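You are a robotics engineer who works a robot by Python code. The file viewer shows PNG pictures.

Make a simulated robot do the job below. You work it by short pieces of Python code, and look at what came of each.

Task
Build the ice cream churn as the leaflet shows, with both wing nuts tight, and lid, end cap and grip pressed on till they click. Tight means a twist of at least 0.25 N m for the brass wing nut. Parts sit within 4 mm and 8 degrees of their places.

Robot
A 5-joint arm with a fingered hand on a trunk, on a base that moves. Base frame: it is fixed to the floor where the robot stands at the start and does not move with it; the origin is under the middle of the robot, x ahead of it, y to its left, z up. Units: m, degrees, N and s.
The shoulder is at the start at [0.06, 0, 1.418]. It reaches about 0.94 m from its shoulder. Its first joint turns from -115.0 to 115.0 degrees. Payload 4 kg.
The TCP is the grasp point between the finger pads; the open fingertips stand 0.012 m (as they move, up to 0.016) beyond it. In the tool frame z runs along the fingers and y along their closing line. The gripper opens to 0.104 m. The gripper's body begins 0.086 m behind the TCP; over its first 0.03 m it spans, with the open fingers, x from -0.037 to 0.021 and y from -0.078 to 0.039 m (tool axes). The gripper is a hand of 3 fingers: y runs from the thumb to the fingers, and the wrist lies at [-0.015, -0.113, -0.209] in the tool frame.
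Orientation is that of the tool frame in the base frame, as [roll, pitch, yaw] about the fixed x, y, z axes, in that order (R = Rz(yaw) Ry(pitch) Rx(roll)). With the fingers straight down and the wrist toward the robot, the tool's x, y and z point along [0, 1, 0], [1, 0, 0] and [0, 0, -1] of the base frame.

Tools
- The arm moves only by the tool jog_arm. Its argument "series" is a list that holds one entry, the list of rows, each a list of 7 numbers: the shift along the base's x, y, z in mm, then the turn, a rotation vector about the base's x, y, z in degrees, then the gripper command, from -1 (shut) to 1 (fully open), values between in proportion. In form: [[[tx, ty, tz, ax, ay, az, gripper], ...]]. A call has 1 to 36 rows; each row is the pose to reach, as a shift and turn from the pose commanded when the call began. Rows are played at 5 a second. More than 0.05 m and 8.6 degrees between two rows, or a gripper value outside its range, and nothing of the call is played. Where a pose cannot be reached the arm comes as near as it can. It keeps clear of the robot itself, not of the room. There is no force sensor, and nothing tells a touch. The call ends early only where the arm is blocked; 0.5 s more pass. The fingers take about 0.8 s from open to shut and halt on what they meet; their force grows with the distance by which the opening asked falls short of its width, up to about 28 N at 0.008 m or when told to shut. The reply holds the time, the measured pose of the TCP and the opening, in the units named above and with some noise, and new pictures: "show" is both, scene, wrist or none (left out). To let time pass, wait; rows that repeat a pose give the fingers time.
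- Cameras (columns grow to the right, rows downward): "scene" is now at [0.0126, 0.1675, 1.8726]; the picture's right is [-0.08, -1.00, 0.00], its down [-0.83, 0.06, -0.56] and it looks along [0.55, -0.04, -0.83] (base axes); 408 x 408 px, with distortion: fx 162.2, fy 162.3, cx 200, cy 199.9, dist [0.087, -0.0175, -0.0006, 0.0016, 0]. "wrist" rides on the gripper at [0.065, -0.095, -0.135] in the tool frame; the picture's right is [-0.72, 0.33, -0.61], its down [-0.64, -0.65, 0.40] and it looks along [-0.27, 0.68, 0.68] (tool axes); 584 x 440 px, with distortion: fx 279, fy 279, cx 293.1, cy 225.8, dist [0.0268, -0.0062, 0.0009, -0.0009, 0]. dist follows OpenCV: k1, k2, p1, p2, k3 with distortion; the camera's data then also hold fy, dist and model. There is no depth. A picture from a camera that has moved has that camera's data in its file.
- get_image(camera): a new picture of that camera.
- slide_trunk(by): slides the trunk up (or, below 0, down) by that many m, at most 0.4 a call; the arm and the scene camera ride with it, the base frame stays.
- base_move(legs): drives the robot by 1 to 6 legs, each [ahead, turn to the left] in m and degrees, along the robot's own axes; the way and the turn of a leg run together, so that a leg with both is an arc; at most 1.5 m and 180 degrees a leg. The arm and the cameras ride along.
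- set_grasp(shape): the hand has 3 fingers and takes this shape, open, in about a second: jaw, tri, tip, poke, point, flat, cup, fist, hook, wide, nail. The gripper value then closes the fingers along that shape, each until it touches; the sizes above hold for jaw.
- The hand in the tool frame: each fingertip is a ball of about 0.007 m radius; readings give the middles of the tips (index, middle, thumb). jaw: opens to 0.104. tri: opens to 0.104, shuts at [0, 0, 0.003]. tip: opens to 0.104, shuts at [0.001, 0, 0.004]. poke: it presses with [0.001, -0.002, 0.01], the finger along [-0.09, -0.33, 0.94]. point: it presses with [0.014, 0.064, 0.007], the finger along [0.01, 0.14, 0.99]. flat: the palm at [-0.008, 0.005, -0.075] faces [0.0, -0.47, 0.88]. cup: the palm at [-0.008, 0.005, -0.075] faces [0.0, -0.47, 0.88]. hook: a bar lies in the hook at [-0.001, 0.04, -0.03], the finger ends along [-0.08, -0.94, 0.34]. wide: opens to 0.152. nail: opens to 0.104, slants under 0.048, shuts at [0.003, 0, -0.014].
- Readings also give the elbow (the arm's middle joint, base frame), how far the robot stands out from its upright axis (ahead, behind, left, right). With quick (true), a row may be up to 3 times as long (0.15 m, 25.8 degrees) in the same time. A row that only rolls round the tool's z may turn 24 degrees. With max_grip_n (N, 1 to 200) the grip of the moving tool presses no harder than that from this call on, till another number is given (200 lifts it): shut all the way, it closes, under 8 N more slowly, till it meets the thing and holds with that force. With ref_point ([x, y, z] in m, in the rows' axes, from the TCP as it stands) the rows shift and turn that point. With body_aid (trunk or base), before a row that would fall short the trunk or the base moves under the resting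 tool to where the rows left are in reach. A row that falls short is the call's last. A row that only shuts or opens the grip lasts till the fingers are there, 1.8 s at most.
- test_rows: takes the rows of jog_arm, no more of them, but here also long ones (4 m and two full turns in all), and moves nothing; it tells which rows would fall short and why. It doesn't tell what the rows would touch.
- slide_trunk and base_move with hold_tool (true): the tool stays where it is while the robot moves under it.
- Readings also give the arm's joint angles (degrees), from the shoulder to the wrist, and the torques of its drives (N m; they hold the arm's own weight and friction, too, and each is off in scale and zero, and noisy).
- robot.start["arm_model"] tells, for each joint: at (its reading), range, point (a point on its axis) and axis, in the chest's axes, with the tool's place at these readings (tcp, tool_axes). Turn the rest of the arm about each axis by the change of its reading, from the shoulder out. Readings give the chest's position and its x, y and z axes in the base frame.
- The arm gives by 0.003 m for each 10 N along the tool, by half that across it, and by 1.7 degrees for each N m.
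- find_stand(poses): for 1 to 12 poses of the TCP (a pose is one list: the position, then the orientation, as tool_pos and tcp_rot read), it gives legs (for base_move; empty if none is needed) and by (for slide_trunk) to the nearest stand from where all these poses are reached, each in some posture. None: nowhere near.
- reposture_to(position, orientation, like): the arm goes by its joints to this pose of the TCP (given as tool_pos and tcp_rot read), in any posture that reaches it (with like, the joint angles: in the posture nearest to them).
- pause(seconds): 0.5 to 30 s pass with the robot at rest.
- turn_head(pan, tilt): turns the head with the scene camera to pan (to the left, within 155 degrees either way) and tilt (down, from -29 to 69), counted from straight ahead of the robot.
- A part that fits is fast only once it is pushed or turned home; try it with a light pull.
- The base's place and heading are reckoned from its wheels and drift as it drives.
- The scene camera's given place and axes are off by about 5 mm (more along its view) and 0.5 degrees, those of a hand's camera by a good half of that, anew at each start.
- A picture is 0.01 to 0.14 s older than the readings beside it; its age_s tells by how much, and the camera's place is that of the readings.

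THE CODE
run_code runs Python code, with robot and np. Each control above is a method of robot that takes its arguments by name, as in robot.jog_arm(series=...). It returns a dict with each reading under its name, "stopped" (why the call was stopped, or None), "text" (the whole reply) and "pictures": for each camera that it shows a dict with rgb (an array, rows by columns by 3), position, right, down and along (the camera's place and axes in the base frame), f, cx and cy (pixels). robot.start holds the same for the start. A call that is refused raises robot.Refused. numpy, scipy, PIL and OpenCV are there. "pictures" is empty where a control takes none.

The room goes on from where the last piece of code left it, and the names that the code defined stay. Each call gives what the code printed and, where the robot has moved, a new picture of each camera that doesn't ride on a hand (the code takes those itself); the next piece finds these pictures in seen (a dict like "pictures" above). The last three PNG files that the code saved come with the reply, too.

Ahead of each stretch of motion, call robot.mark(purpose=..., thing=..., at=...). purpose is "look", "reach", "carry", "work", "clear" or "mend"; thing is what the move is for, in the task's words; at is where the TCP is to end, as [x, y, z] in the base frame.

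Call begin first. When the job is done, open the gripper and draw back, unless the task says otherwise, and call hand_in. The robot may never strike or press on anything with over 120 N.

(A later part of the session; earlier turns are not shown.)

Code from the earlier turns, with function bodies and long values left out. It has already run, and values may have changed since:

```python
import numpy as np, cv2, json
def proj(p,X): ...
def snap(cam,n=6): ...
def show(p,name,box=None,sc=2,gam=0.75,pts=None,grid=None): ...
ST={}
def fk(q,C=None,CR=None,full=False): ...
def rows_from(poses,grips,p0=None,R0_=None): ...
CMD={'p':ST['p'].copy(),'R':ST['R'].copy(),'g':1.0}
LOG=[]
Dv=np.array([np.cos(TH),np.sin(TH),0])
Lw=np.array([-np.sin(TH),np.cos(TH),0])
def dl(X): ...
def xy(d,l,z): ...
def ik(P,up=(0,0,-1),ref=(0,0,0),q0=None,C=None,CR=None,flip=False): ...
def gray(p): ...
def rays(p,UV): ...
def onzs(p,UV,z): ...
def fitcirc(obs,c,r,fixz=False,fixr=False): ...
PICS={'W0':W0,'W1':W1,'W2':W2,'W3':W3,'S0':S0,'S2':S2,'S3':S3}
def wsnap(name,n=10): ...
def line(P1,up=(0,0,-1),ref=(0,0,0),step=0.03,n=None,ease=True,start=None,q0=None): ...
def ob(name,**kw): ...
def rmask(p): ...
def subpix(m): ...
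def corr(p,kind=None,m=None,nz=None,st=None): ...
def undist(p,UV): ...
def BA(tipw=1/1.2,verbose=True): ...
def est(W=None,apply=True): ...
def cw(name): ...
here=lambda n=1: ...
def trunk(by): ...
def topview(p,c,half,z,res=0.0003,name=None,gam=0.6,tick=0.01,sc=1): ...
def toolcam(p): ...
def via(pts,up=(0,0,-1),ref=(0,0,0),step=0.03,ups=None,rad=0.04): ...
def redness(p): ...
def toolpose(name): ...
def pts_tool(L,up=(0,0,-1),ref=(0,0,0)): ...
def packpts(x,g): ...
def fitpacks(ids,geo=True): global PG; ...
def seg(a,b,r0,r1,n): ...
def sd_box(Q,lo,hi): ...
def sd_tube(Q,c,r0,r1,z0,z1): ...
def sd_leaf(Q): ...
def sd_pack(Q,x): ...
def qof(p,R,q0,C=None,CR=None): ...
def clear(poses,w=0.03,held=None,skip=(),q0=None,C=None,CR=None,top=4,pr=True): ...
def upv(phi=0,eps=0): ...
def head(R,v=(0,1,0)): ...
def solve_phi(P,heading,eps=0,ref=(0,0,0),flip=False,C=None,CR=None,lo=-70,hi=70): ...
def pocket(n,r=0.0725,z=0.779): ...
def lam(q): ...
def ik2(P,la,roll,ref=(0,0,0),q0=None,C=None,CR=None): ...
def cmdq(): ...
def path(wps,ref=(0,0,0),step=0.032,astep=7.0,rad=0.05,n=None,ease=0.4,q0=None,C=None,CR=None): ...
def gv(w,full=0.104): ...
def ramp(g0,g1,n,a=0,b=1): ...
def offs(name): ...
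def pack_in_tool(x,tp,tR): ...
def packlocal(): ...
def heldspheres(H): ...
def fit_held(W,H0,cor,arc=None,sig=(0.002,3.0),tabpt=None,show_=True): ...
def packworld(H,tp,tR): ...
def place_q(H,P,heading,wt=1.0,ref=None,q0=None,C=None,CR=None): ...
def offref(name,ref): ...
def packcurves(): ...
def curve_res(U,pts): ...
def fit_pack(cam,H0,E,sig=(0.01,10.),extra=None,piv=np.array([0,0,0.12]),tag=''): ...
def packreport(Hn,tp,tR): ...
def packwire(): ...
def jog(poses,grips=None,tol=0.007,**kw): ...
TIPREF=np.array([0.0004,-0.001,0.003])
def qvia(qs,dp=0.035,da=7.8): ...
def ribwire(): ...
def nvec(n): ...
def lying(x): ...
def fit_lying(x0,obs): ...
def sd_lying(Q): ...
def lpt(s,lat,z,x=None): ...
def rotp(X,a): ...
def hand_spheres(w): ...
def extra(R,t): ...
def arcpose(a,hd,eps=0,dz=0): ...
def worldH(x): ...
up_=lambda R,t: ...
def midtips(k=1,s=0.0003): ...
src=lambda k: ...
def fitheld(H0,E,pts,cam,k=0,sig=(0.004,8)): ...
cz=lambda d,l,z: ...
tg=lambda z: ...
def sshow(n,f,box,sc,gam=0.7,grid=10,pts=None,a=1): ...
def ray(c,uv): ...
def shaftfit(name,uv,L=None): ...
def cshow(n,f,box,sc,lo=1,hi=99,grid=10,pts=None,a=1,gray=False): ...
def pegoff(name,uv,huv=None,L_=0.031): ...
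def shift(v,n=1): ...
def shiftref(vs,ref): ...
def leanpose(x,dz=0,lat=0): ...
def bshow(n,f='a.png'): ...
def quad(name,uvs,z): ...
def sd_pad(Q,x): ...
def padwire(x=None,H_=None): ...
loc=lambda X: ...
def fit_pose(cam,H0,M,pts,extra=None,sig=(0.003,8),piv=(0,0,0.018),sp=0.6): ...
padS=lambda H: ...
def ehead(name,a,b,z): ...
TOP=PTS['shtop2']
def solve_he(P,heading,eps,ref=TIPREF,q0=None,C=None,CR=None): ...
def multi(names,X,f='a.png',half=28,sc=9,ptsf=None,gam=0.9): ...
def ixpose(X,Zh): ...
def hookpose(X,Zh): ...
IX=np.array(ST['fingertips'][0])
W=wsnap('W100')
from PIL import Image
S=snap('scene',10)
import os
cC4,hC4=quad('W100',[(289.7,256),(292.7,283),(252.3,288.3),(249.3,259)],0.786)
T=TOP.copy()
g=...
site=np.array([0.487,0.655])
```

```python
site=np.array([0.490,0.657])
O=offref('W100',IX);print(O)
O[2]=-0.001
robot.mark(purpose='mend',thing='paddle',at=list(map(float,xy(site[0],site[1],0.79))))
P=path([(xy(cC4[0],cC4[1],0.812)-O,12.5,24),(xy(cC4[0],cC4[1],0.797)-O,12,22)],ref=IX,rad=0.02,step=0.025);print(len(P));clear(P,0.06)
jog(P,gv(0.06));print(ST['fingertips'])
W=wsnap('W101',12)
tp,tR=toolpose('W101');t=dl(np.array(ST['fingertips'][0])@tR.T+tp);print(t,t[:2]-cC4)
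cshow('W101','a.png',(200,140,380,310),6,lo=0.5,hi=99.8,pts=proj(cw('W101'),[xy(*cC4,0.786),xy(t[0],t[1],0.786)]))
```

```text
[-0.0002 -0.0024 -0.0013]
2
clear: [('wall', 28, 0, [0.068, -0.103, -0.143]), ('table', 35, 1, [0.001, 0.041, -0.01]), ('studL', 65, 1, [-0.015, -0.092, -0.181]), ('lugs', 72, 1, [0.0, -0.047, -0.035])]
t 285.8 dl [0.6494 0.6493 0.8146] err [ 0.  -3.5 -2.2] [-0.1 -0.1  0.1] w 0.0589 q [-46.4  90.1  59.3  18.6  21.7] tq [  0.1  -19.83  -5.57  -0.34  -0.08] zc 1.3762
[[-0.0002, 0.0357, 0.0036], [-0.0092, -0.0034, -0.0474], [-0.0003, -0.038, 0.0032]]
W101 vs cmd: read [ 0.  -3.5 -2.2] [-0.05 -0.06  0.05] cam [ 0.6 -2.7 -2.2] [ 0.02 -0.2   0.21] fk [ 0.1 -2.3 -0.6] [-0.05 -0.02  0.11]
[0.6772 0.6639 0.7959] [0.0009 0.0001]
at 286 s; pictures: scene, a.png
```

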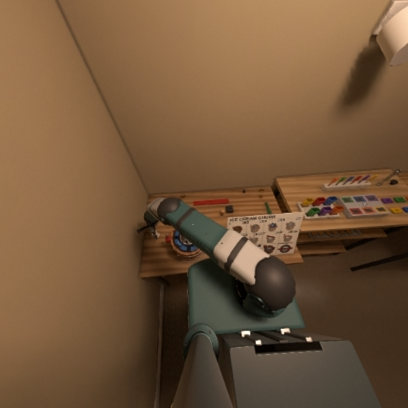

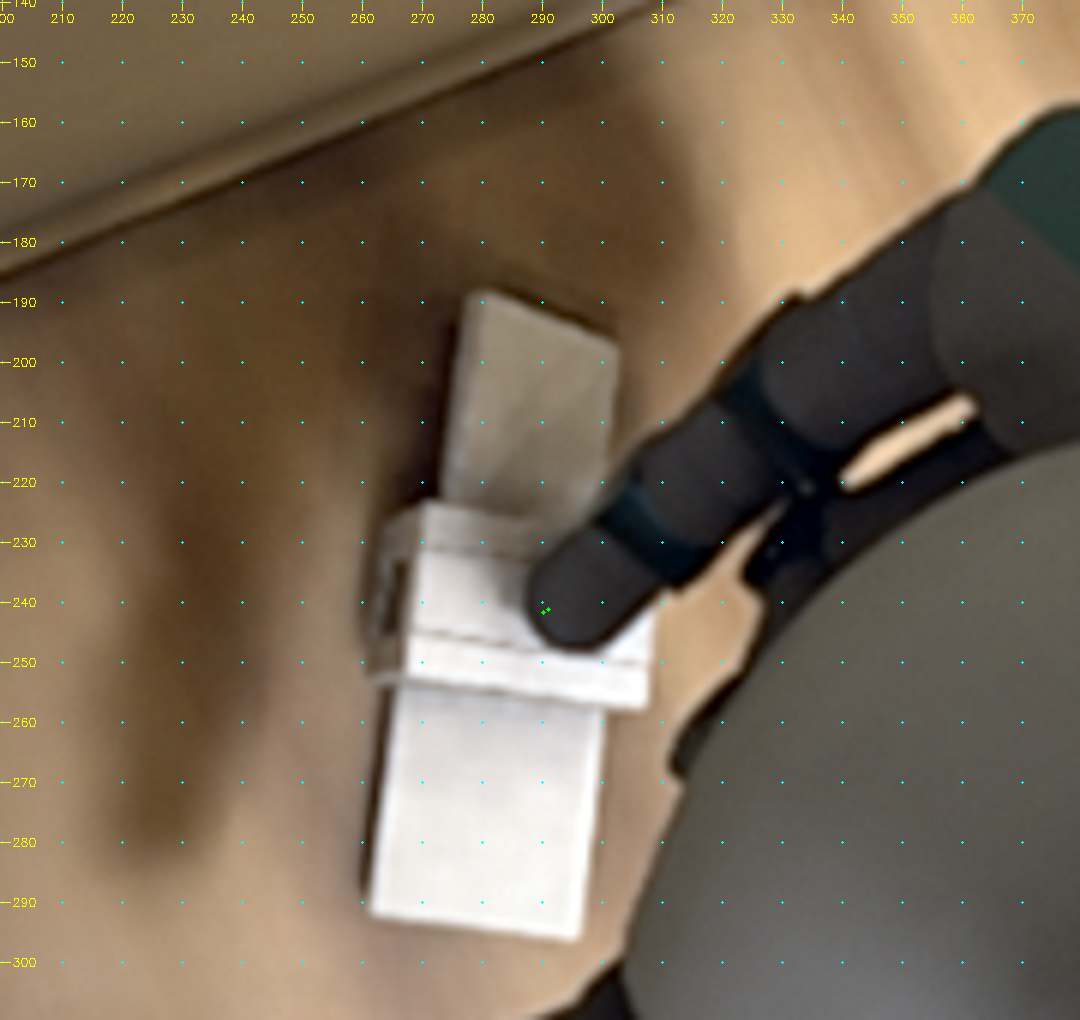

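```python
i0=CMD['p']+CMD['R']@IX
i1=i0-[0,0,0.0064]
i2=i1+xy(*(site-cC4),0)
P=shiftref([[0,0,-0.004],[0,0,-0.0064]],IX)
qa=qof(*P[-1],cmdq())
P+=path([(0.5*(i1+i2)+0.004*Lw,12,32),(i2,12,45)],ref=IX,q0=qa,step=0.02,rad=0.09,ease=0.6);print(len(P));clear(P,0.06)
jog(P,gv(0.06));print(ST['fingertips'])
W=wsnap('W102',12)
tp,tR=toolpose('W102');t=dl(np.array(ST['fingertips'][0])@tR.T+tp);print(t)
cshow('W102','a.png',(200,140,380,310),6,lo=0.5,hi=99.8,pts=proj(cw('W102'),[xy(t[0],t[1],0.786)]))
```

```text
12
clear: [('studL', 25, 6, [-0.015, -0.092, -0.181]), ('table', 28, 11, [0.001, 0.041, -0.01]), ('wall', 31, 2, [0.068, -0.103, -0.143]), ('lugs', 45, 8, [-0.014, -0.045, -0.139])]
t 288.5 dl [0.4627 0.6463 0.8096] err [ 0.3 -2.2 -2. ] [-0.1  0.1 -0.2] w 0.0611 q [-61.6  81.5  89.8  -3.2  45. ] tq [  0.26 -17.44  -2.92  -0.28  -0.07] zc 1.3762
[[0.0007, 0.0366, 0.0041], [-0.0092, -0.0034, -0.0474], [-0.0003, -0.038, 0.0032]]
W102 vs cmd: read [ 0.3 -2.2 -2. ] [-0.05  0.14 -0.18] cam [ 0.2 -2.7 -1.2] [-0.01 -0.05 -0.15] fk [ 0.5 -2.  -0.3] [-0.08  0.06 -0.24]
[0.4908 0.6579 0.7897]
at 289 s; pictures: scene, a.png
```

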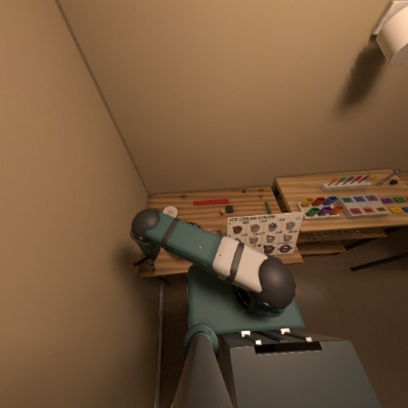

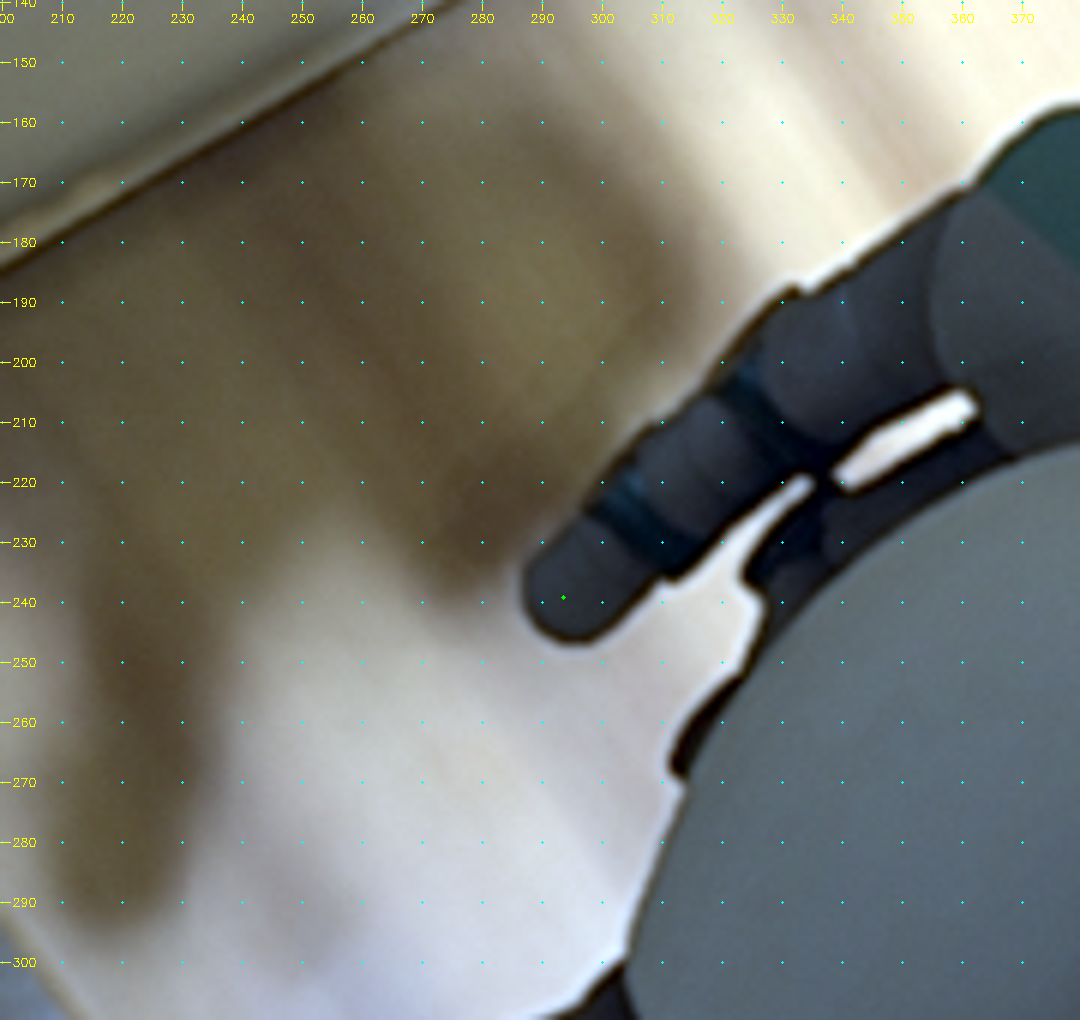

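```python
show(PICS['W102'],'w.png',sc=2,gam=0.6)
S=snap('scene',12);show(S,'s.png',(110,180,230,290),sc=9,gam=0.6)
```

```text
at 289 s; pictures: w.png, s.png
```

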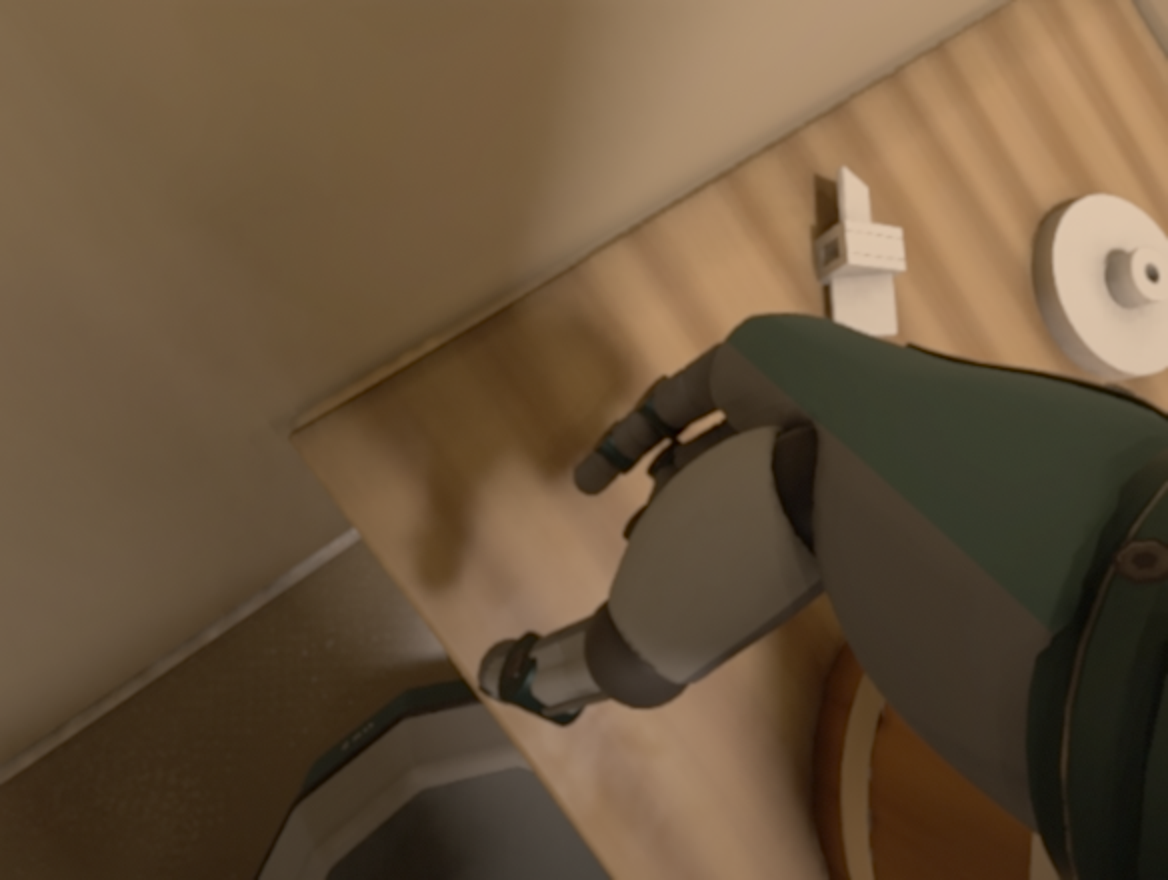

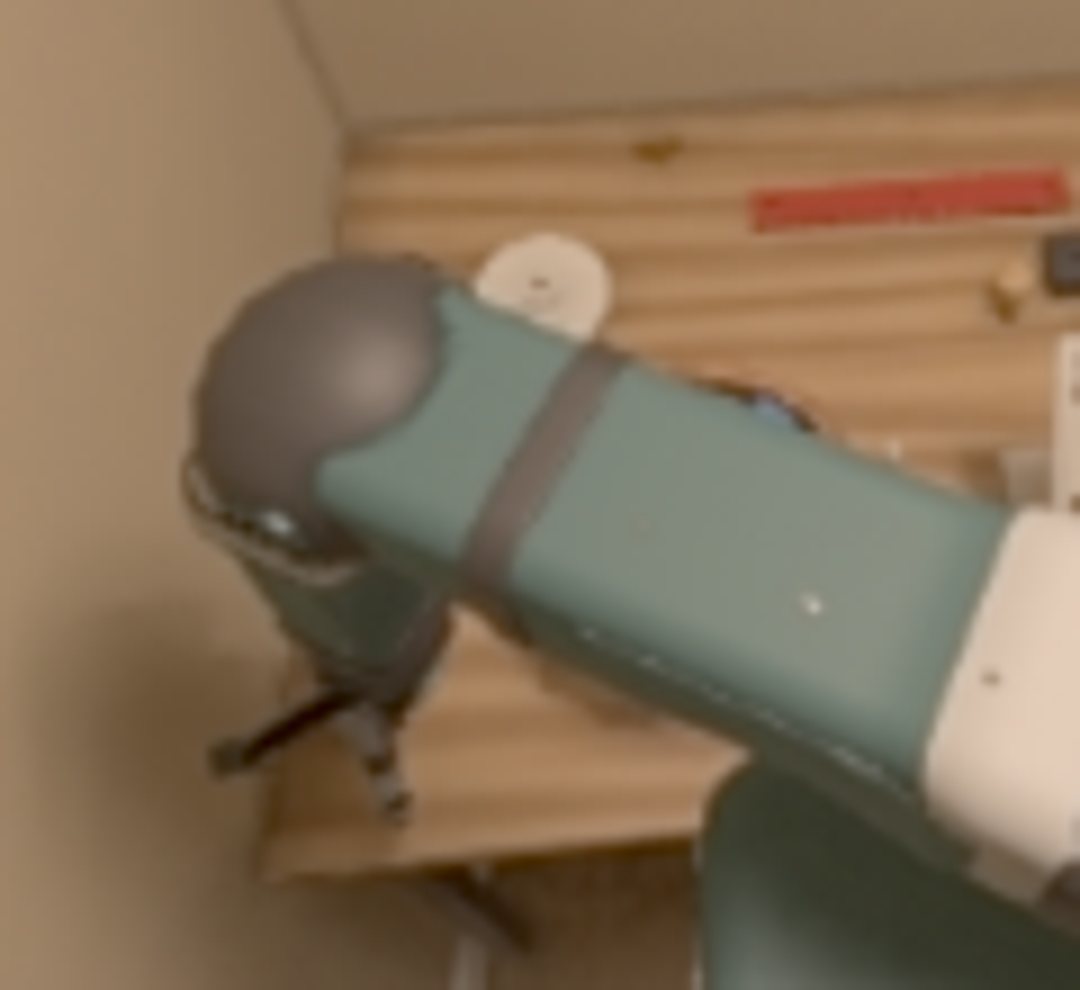

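```python
cshow('W102','a.png',(390,70,480,180),10,lo=0.5,hi=99.8)
cshow('W101','b.png',(250,180,330,300),9,lo=0.5,hi=99.8)
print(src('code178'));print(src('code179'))
```

```text
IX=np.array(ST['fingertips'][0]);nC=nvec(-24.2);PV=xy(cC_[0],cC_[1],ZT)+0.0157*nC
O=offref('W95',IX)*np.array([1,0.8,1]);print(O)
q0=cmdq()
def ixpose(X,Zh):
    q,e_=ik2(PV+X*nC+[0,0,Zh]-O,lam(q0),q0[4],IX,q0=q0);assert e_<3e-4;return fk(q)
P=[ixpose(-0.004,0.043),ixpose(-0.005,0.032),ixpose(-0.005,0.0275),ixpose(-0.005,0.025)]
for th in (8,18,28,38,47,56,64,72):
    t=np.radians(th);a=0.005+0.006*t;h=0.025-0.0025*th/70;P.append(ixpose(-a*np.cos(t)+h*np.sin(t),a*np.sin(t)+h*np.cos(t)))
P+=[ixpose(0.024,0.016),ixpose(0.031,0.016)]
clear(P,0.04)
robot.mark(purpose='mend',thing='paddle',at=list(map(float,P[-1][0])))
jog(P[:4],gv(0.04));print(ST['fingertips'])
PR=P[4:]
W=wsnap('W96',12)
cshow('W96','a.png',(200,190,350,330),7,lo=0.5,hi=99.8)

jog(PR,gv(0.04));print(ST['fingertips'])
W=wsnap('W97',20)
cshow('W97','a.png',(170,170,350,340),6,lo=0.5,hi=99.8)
at 289 s; pictures: a.png, b.png
```

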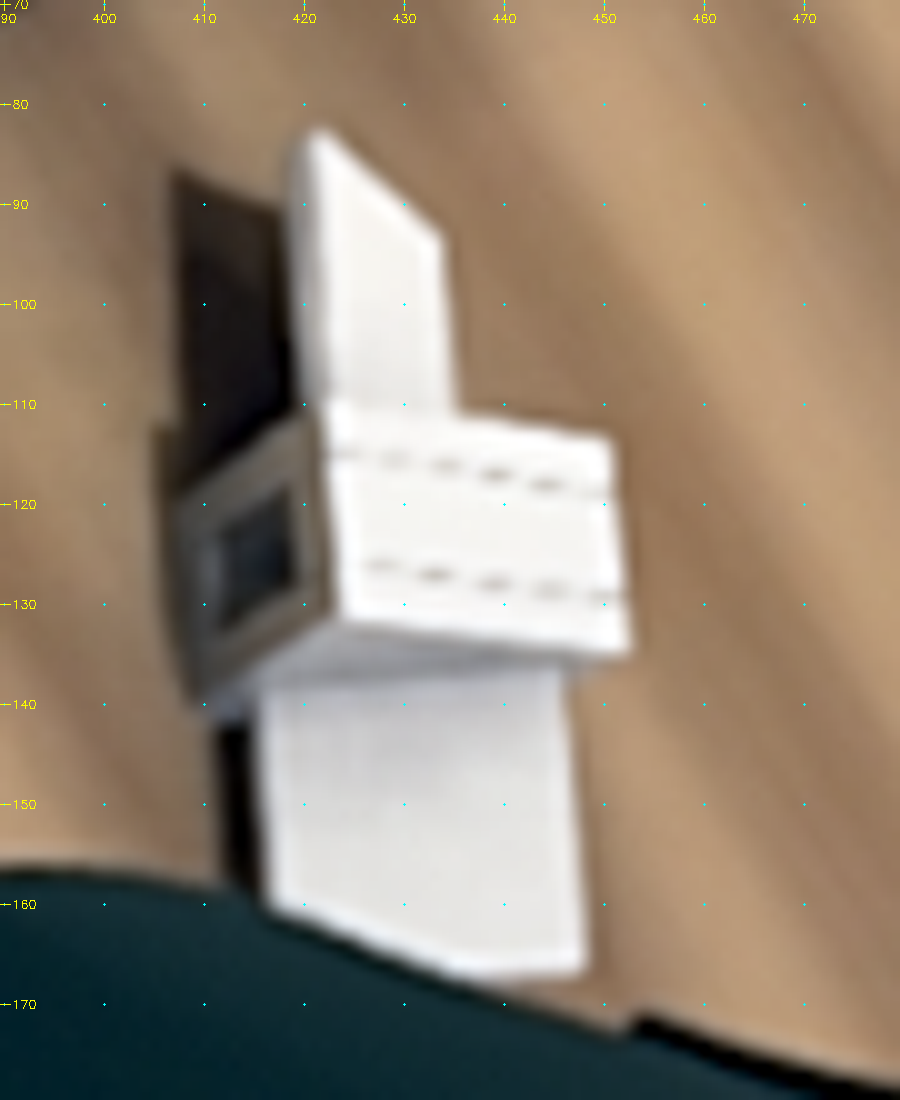

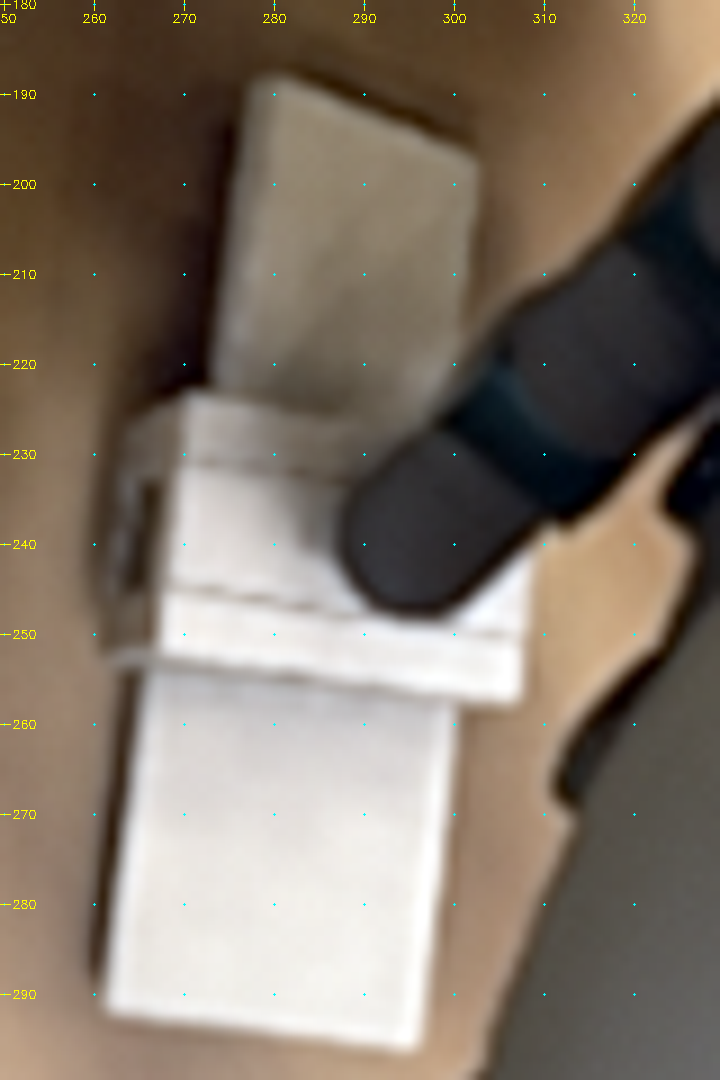

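```python
cC5,hC5=quad('W102',[(422,109.5),(450.7,113.5),(452.7,135.2),(423.7,131.5)],0.786)
print(cC5-cC4)
print(LOG[-1][:1500])
```

```text
W102 c [0.6722 0.6634] sides [33.  21.9 33.  21.5] heading mod 90 54.2
[-0.0042 -0.0004]
clock: 288.5
tool_pos: [0.6098, 0.5099, 0.8096]
tcp_rot: [-151.4, -8.4, 91.7]
width: 0.0611
shape: tip
fingertips: [[0.0007, 0.0366, 0.0041], [-0.0092, -0.0034, -0.0474], [-0.0003, -0.038, 0.0032]]
joint angles: [-61.6, 81.5, 0.0, 89.8, 0.0, -3.2, 45.0]
joint torques: [0.26, -17.44, 0.65, -2.92, 0.0, -0.28, -0.07]
elbow: [0.5458, 0.3967, 1.3898]
joints allow a turn about the tool's z of: [0.0, 0.0]
trunk travel left (down, up): [-0.888, 0.102]
robot x, y, heading: [0.2497, 0.1667, -15.3]
stands out: [0.334, 0.286, 0.473, 0.326]
chest position: [0.2541, 0.1661, 1.3762]
chest axes: [[0.9633, -0.2685, 0.0001], [0.2685, 0.9633, -0.0003], [0.0, 0.0003, 1.0]]
head pan, tilt: [-4.3, 56.2]
at 289 s; pictures: none, as the robot has not moved
```

```python
for d_ in(0.62,0.60,0.58,0.56,0.54):
  for l_ in (0.663,0.67):
    g=xy(d_,l_,0.7745)
    for hd in(54,60):
        q=solve_he(g,hd,0,q0=[-55,90,80,-30,0]);print(d_,l_,hd,q.round(1),end=' ');clear([fk(q)],0.10,q0=q,top=3,skip=('table',))
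for la,r0,r1 in((12,-28,-20),(8,-28,-20),(12,-15,-8)):
    P=[]
    for s in np.linspace(0,1,10):
        q,e_=ik2(xy(cC5[0]-0.11*s,cC5[1],0.791),la,r0+(r1-r0)*s,IX);P.append(fk(q))
    print(la,r0,r1,head(P[0][1]),head(P[-1][1]),end=' ');clear(P,0.06,top=4)
```

```text
0.62 0.663 54 [-50.9  92.5  74.6 -24.1  -5.2] clear: [('studL', -25, 0, [-0.015, -0.113, -0.209]), ('lugs', 6, 0, [-0.015, -0.07, -0.153]), ('wall', 19, 0, [0.003, 0.061, -0.035])]
0.62 0.663 60 [-51.4  92.5  74.7 -24.8 -12.1] clear: [('studL', -22, 0, [-0.015, -0.113, -0.209]), ('lugs', 8, 0, [-0.015, -0.07, -0.153]), ('wall', 14, 0, [0.003, 0.061, -0.035])]
0.62 0.67 54 [-51.3  92.8  73.2 -23.1  -4.7] clear: [('studL', -21, 0, [-0.015, -0.113, -0.209]), ('lugs', 12, 0, [-0.015, -0.07, -0.153]), ('wall', 12, 0, [0.003, 0.061, -0.035])]
0.62 0.67 60 [-51.8  92.8  73.4 -23.7 -11.6] clear: [('studL', -18, 0, [-0.015, -0.113, -0.209]), ('wall', 7, 0, [0.003, 0.061, -0.035]), ('lugs', 14, 0, [-0.015, -0.092, -0.181])]
0.6 0.663 54 [-52.4  91.8  77.5 -26.3  -3.4] clear: [('studL', -13, 0, [-0.015, -0.113, -0.209]), ('lugs', 4, 0, [-0.015, -0.07, -0.153]), ('wall', 19, 0, [0.003, 0.061, -0.035])]
0.6 0.663 60 [-52.9  91.7  77.5 -26.7 -10.3] clear: [('studL', -9, 0, [-0.015, -0.113, -0.209]), ('lugs', 7, 0, [-0.015, -0.07, -0.153]), ('wall', 15, 0, [0.003, 0.061, -0.035])]
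0.6 0.67 54 [-52.8  92.1  76.2 -25.3  -2.9] clear: [('studL', -11, 0, [-0.015, -0.113, -0.209]), ('lugs', 10, 0, [-0.015, -0.07, -0.153]), ('wall', 12, 0, [0.003, 0.061, -0.035])]
0.6 0.67 60 [-53.3  92.   76.2 -25.7  -9.8] clear: [('studL', -7, 0, [-0.015, -0.113, -0.209]), ('wall', 8, 0, [0.003, 0.061, -0.035]), ('lugs', 13, 0, [-0.015, -0.07, -0.153])]
0.58 0.663 54 [-53.9  91.2  80.1 -28.3  -1.5] clear: [('studL', 1, 0, [-0.015, -0.113, -0.209]), ('lugs', 4, 0, [-0.015, -0.07, -0.153]), ('wall', 20, 0, [0.003, 0.061, -0.035])]
0.58 0.663 60 [-54.4  91.1  80.2 -28.6  -8.4] clear: [('studL', 5, 0, [-0.015, -0.113, -0.209]), ('lugs', 7, 0, [-0.015, -0.07, -0.153]), ('wall', 15, 0, [0.003, 0.061, -0.035])]
0.58 0.67 54 [-54.3  91.5  78.9 -27.4  -1. ] clear: [('studL', 2, 0, [-0.015, -0.113, -0.209]), ('lugs', 9, 0, [-0.015, -0.07, -0.153]), ('wall', 13, 0, [0.003, 0.061, -0.035])]
0.58 0.67 60 [-54.8  91.4  78.9 -27.6  -7.9] clear: [('studL', 6, 0, [-0.015, -0.113, -0.209]), ('wall', 8, 0, [0.003, 0.061, -0.035]), ('lugs', 13, 0, [-0.015, -0.07, -0.153])]
0.56 0.663 54 [-55.5  90.7  82.6 -30.4   0.5] clear: [('lugs', 10, 0, [-0.015, -0.07, -0.153]), ('studL', 14, 0, [-0.015, -0.092, -0.181]), ('wall', 20, 0, [0.003, 0.061, -0.035])]
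0.56 0.663 60 [-56.   90.7  82.6 -30.4  -6.4] clear: [('lugs', 14, 0, [-0.015, -0.07, -0.153]), ('wall', 15, 0, [0.003, 0.061, -0.035]), ('studL', 18, 0, [-0.015, -0.092, -0.181])]
0.56 0.67 54 [-55.9  91.   81.4 -29.4   1. ] clear: [('wall', 13, 0, [0.003, 0.061, -0.035]), ('lugs', 14, 0, [-0.015, -0.07, -0.153]), ('studL', 17, 0, [-0.015, -0.092, -0.181])]
0.56 0.67 60 [-56.4  90.9  81.3 -29.4  -5.9] clear: [('wall', 8, 0, [0.003, 0.061, -0.035]), ('lugs', 18, 0, [-0.015, -0.07, -0.153]), ('studL', 20, 0, [-0.015, -0.113, -0.209])]
0.54 0.663 54 [-57.1  90.4  84.9 -32.3   2.6] clear: [('lugs', 20, 0, [-0.015, -0.07, -0.153]), ('wall', 21, 0, [0.003, 0.061, -0.035]), ('studL', 29, 0, [-0.015, -0.092, -0.181])]
0.54 0.663 60 [-57.6  90.3  84.8 -32.1  -4.3] clear: [('wall', 16, 0, [0.003, 0.061, -0.035]), ('lugs', 24, 0, [-0.015, -0.07, -0.153]), ('studL', 32, 0, [-0.015, -0.092, -0.181])]
0.54 0.67 54 [-57.5  90.6  83.7 -31.3   3.1] clear: [('wall', 14, 0, [0.003, 0.061, -0.035]), ('lugs', 23, 0, [-0.015, -0.07, -0.153]), ('studL', 30, 0, [-0.015, -0.092, -0.181])]
0.54 0.67 60 [-58.   90.5  83.6 -31.1  -3.8] clear: [('wall', 9, 0, [0.003, 0.061, -0.035]), ('lugs', 28, 0, [-0.015, -0.07, -0.153]), ('studL', 34, 0, [-0.015, -0.092, -0.181])]
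12 -28 -20 71.0594917958349 72.39878785965183 clear: [('wall', 27, 0, [-0.006, 0.014, -0.1]), ('table', 27, 0, [0.001, 0.041, -0.01]), ('studL', 37, 7, [-0.015, -0.092, -0.181]), ('lugs', 39, 7, [0.0, -0.047, -0.035])]
8 -28 -20 71.96558248811826 73.04174379996533 clear: [('wall', 22, 0, [-0.006, 0.014, -0.1]), ('table', 27, 0, [0.001, 0.041, -0.01]), ('lugs', 42, 7, [0.0, -0.047, -0.035]), ('studL', 49, 8, [-0.015, -0.092, -0.181])]
12 -15 -8 59.27707168288121 61.53672617260193 clear: [('table', 28, 0, [0.001, 0.041, -0.01]), ('wall', 32, 0, [-0.006, 0.014, -0.1]), ('studL', 34, 7, [-0.015, -0.092, -0.181]), ('lugs', 43, 7, [0.0, -0.047, -0.035])]
at 289 s; pictures: none, as the robot has not moved
```

```python
O=np.array([0.0,-0.002,-0.0015])
i0=CMD['p']+CMD['R']@IX
P=path([(i0+[0,0,0.028]+0.03*Dv,12,32),(xy(cC5[0]-0.03,cC5[1],0.818)-O,11,-14),(xy(cC5[0],cC5[1],0.812)-O,11,-22),(xy(cC5[0],cC5[1],0.798)-O,11,-22)],ref=IX,rad=0.03,step=0.035,astep=7.5);print(len(P));clear(P,0.06)
jog(P,gv(0.06));print(ST['fingertips'])
W=wsnap('W103',12)
tp,tR=toolpose('W103');t=dl(np.array(ST['fingertips'][0])@tR.T+tp);print(t,t[:2]-cC5)
cshow('W103','a.png',(220,160,380,310),6,lo=0.5,hi=99.8,pts=proj(cw('W103'),[xy(*cC5,0.786),xy(t[0],t[1],0.786)]))
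```

```text
10
clear: [('wall', 26, 9, [-0.006, 0.014, -0.1]), ('table', 36, 9, [0.001, 0.041, -0.01]), ('studL', 38, 4, [-0.015, -0.07, -0.153]), ('lugs', 43, 6, [0.0, -0.044, -0.023])]
t 290.9 dl [0.6603 0.6363 0.8161] err [ 1.  -1.9 -2.6] [-0.   0.2  0.1] w 0.0611 q [-47.3  91.3  55.3  22.5 -22.2] tq [  0.7  -20.4   -5.33  -0.28  -0.09] zc 1.3753
[[0.0007, 0.0366, 0.0041], [-0.0092, -0.0034, -0.0474], [-0.0003, -0.038, 0.0032]]
W103 vs cmd: read [ 1.  -1.9 -2.6] [-0.02  0.15  0.08] cam [ 0.6 -2.8 -2.5] [-0.02 -0.07  0.2 ] fk [ 0.  -2.3 -2.4] [-0.09  0.08  0.05]
[0.6723 0.6637 0.7961] [0.0001 0.0003]
at 291 s; pictures: scene, a.png
```

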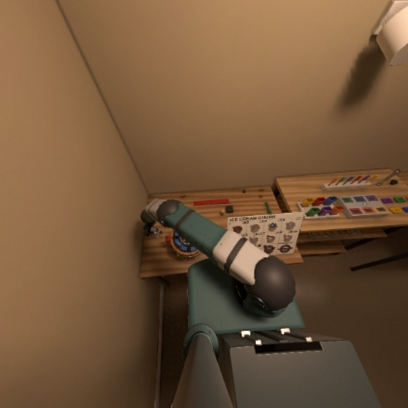

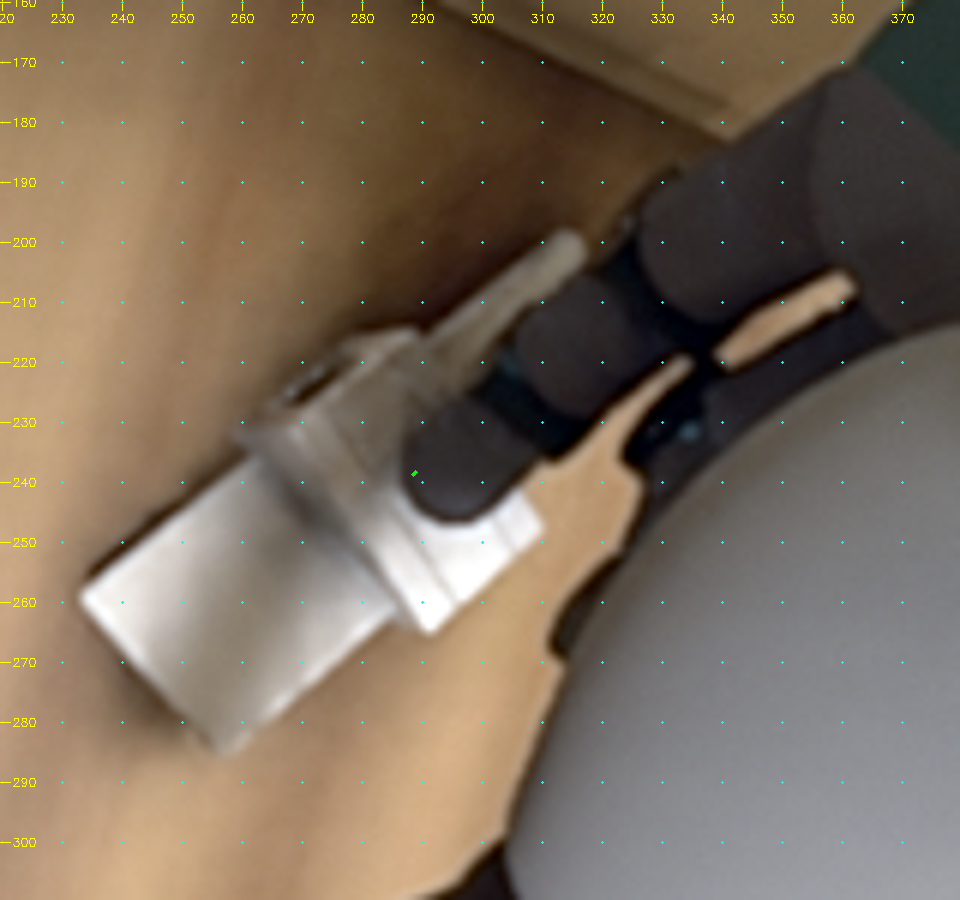

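```python
dz=0.0078
vs=[[0,0,-0.004],[0,0,-dz],[0,0,-dz]]+[np.array([0,0,-dz])-s*Dv for s in(0.002,0.005,0.009,0.014,0.019,0.024)]
P=shiftref(vs,IX)
jog(P,gv(0.06));print(ST['fingertips'])
W=wsnap('W104',12)
tp,tR=toolpose('W104');t=dl(np.array(ST['fingertips'][0])@tR.T+tp);print(t,t[:2]-cC5)
cshow('W104','a.png',(220,160,380,310),6,lo=0.5,hi=99.8,pts=proj(cw('W104'),[xy(t[0],t[1],0.786)]))
```

```text
t 293.1 dl [0.6386 0.6391 0.811 ] err [3.2 0.7 0.1] [ 0.2 -0.2 -0.3] w 0.0602 q [-49.1  90.2  59.6  18.9 -21.7] tq [ -0.22 -17.45  -4.    -0.08  -0.05] zc 1.3753
[[0.0002, 0.0365, 0.0041], [-0.0092, -0.0034, -0.0474], [-0.0003, -0.038, 0.0032]]
W104 vs cmd: read [3.2 0.7 0.1] [ 0.18 -0.25 -0.29] cam [ 3.  -0.1 -0.2] [ 0.38 -0.24 -0.28] fk [ 1.4  0.2 -0. ] [ 0.22 -0.23 -0.34]
[0.6506 0.6667 0.7909] [-0.0216  0.0033]
at 293 s; pictures: scene, a.png
```

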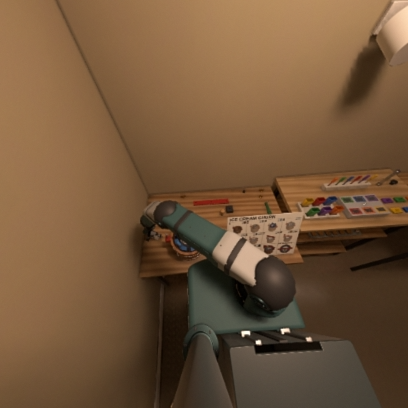

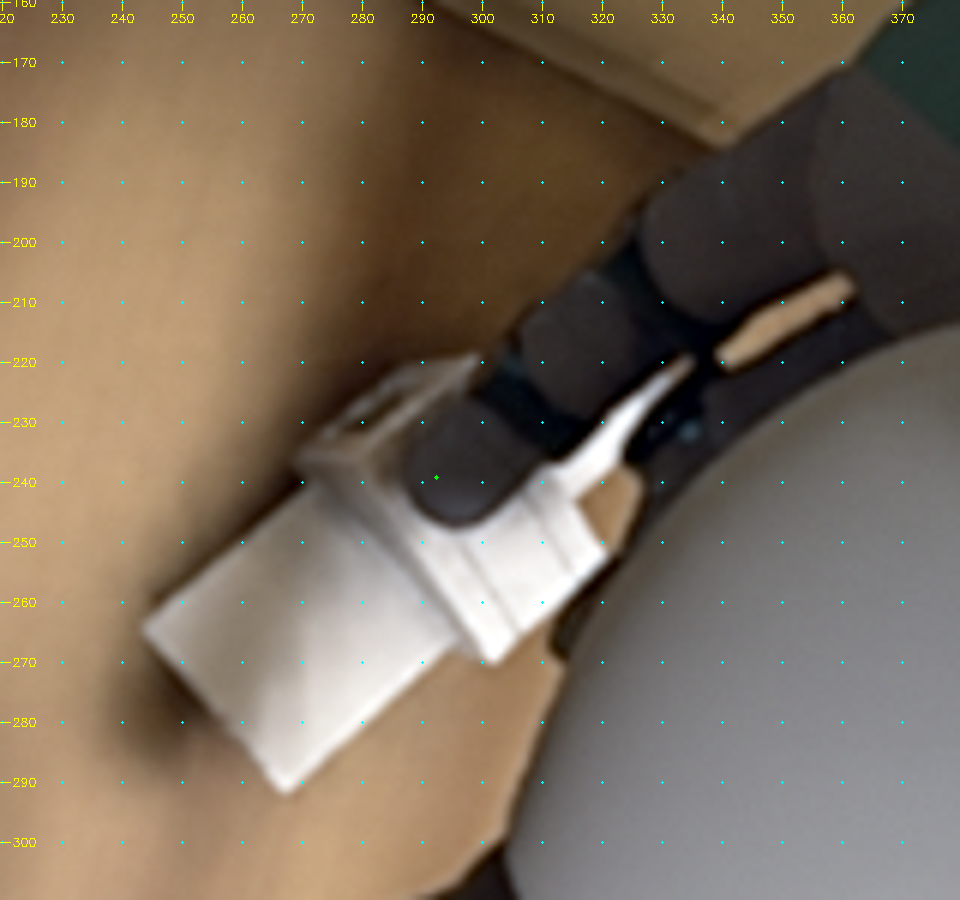

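```python
i0=CMD['p']+CMD['R']@IX
P=shiftref([[0,0,-0.0017]],IX);qa=qof(*P[-1],cmdq())
P+=path([(i0-0.055*Dv-0.002*Lw-[0,0,0.0017],11,-16)],ref=IX,q0=qa,n=9,ease=0.4)
clear(P,0.06)
jog(P,gv(0.06));print(ST['fingertips'])
W=wsnap('W105',12)
tp,tR=toolpose('W105');t=dl(np.array(ST['fingertips'][0])@tR.T+tp);print(t,t[:2]-cC5)
cshow('W105','a.png',(220,160,380,310),6,lo=0.5,hi=99.8,pts=proj(cw('W105'),[xy(t[0],t[1],0.786)]))
```

```text
clear: [('wall', 25, 0, [-0.006, 0.014, -0.1]), ('table', 26, 0, [0.001, 0.041, -0.01]), ('studL', 39, 9, [-0.015, -0.092, -0.181]), ('lugs', 42, 9, [0.0, -0.047, -0.035])]
t 295.5 dl [0.5815 0.6365 0.8086] err [ 1.6  0.4 -0.5] [ 0.3 -0.4 -0.1] w 0.0585 q [-53.   86.1  71.5  10.8 -16.1] tq [ -0.62 -13.77  -2.11   0.2   -0.08] zc 1.3752
[[-0.0003, 0.0355, 0.0031], [-0.0092, -0.0034, -0.0474], [-0.0003, -0.038, 0.0032]]
W105 vs cmd: read [ 1.6  0.4 -0.5] [ 0.31 -0.44 -0.09] cam [ 1.9 -0.8 -0.6] [ 0.41 -0.47  0.12] fk [ 1.5 -0.9  0.3] [ 0.36 -0.48 -0.07]
[0.5949 0.6632 0.7902] [-0.0773 -0.0002]
at 296 s; pictures: scene, a.png
```

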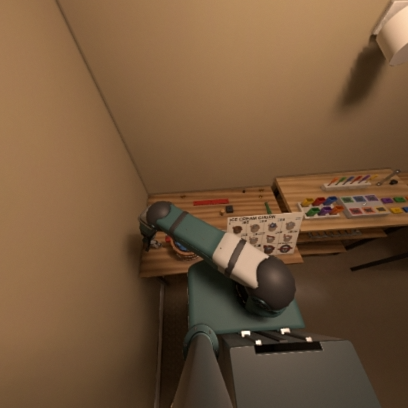

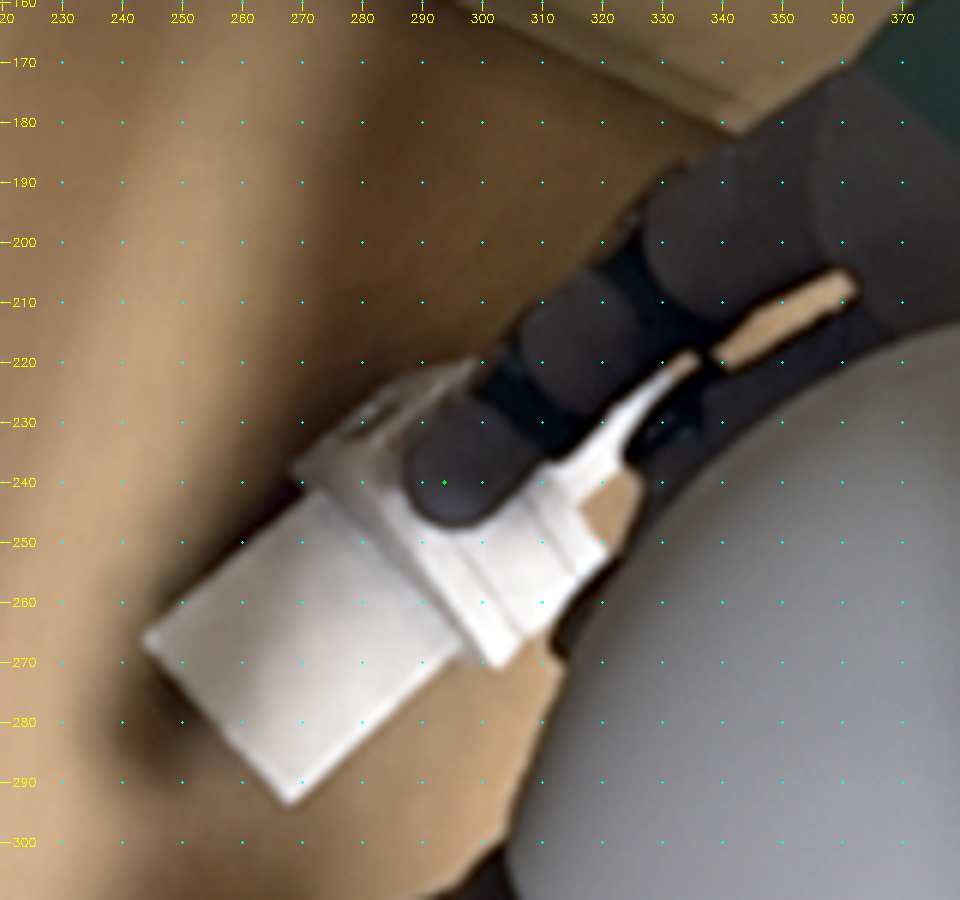

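```python
i0=CMD['p']+CMD['R']@IX
P=path([(i0-0.102*Dv-0.003*Lw+[0,0,0.0003],11,14)],ref=IX,n=15,ease=0.3)
clear(P,0.06);print(head(CMD['R']),head(P[-1][1]))
jog(P,gv(0.06));print(ST['fingertips'])
W=wsnap('W106',12)
tp,tR=toolpose('W106');t=dl(np.array(ST['fingertips'][0])@tR.T+tp);print(t,t[:2]-cC5)
cshow('W106','a.png',(220,160,380,310),6,lo=0.5,hi=99.8,pts=proj(cw('W106'),[xy(t[0],t[1],0.786)]))
```

```text
clear: [('table', 26, 0, [0.001, 0.041, -0.01]), ('wall', 30, 0, [-0.006, 0.014, -0.1]), ('studL', 37, 2, [-0.015, -0.092, -0.181]), ('lugs', 42, 0, [0.0, -0.047, -0.035])]
66.31281736761537 48.30651737254206
t 299.0 dl [0.4731 0.638  0.8099] err [ 2.7 -0.4  0.6] [ 0.2 -0.4 -0.1] w 0.0599 q [-61.5  81.8  86.9  -0.1  13.9] tq [ -0.62 -14.16  -0.89   0.09  -0.09] zc 1.3749
[[0.0004, 0.0368, 0.0041], [-0.0092, -0.0034, -0.0474], [-0.0003, -0.038, 0.0032]]
W106 vs cmd: read [ 2.7 -0.4  0.6] [ 0.18 -0.37 -0.12] cam [ 2.7 -0.7  0.2] [ 0.31 -0.45 -0.08] fk [ 1.8 -1.9 -0. ] [ 0.28 -0.29 -0.22]
[0.4936 0.6614 0.7899] [-0.1785 -0.002 ]
at 299 s; pictures: scene, a.png
```

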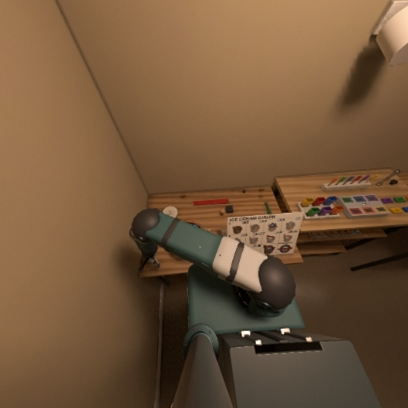

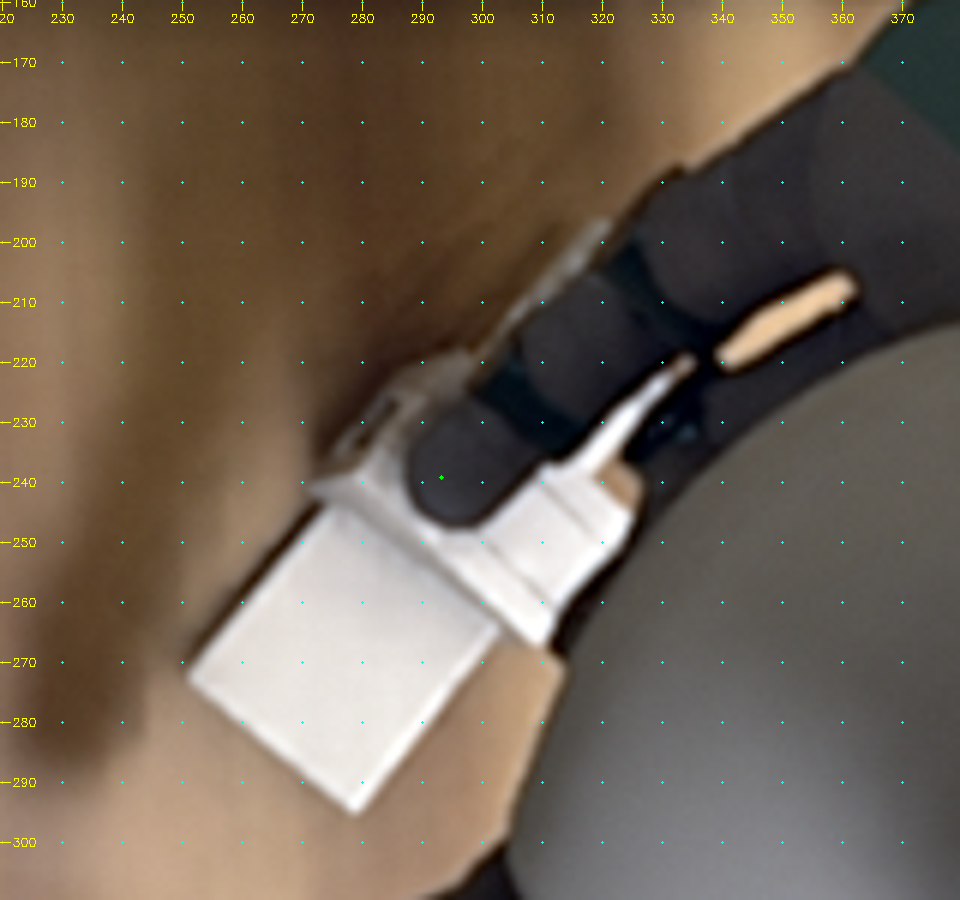

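```python
print(ehead('W106',(309.5,267.5),(279,237),0.786), ehead('W106',(272.5,245),(251,272.5),0.770),ehead('W106',(302.5,265),(279,295.5),0.782))
c0=np.array([0.4936,0.6614])+0.006*np.array([np.cos(np.radians(-42)),np.sin(np.radians(-42))])
O=np.array([0.001,-0.001,-0.001])
qp=solve_he(xy(c0[0],c0[1],0.800)-O,46,0,q0=[-60,90,90,-40,18]);print(qp,lam(qp))
t0=CMD['p']+CMD['R']@TIPREF
P=shiftref([[0,0,0.007]],IX);qa=qof(*P[-1],cmdq())
P+=path([(t0+[0,0,0.018],lam(qa)+3,None),(xy(c0[0],c0[1],0.800)-O,lam(qp),qp[4])],ref=TIPREF,q0=qa,rad=0.015,astep=7.5)
G=[gv(0.06)]+ramp(gv(0.06),1,len(P)-1,0.1,0.8)
print(len(P));clear(P,0.104)
print([round((p+R@np.array([0,0.007+0.052*(g+1)/2,0.003]))[2],4) for (p,R),g in zip(P,G)])
```

```text
(np.float64(-48.5), np.float64(33.4)) (np.float64(45.1), np.float64(26.9)) (np.float64(42.9), np.float64(28.9))
[-60.0342  85.8391  95.0361 -38.9954  16.3123] 38.12016598535325
5
clear: [('table', 25, 0, [0.001, 0.06, -0.01]), ('wall', 34, 4, [0.003, 0.062, -0.035]), ('bucket', 44, 4, [-0.015, -0.07, -0.153]), ('lugs', 46, 4, [-0.014, -0.045, -0.139])]
[np.float64(0.7973), np.float64(0.8072), np.float64(0.8031), np.float64(0.8011), np.float64(0.8009)]
at 299 s; pictures: none, as the robot has not moved
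```

```python
jog(P,G);print(ST['fingertips'])
W=wsnap('W107',16)
cshow('W107','a.png',(190,170,350,330),6,lo=0.5,hi=99.8)
```

```text
t 300.5 dl [0.4993 0.6559 0.804 ] err [ 0.5 -2.5  0.1] [-0.1  0.  -0.3] w 0.0984 q [-59.8  85.7  95.7 -39.4  16.3] tq [  0.61 -16.16  -1.88  -0.66  -0.06] zc 1.3749
[[0.0001, 0.0579, 0.0032], [-0.0092, -0.0034, -0.0474], [0.0001, -0.0592, 0.001]]
W107 vs cmd: read [ 0.5 -2.5  0.1] [-0.12  0.04 -0.28] cam [ 1.3 -2.9  0.6] [-0.05 -0.01 -0.13] fk [-0.9 -3.7  0.1] [-0.11  0.09 -0.22]
at 301 s; pictures: scene, a.png
```

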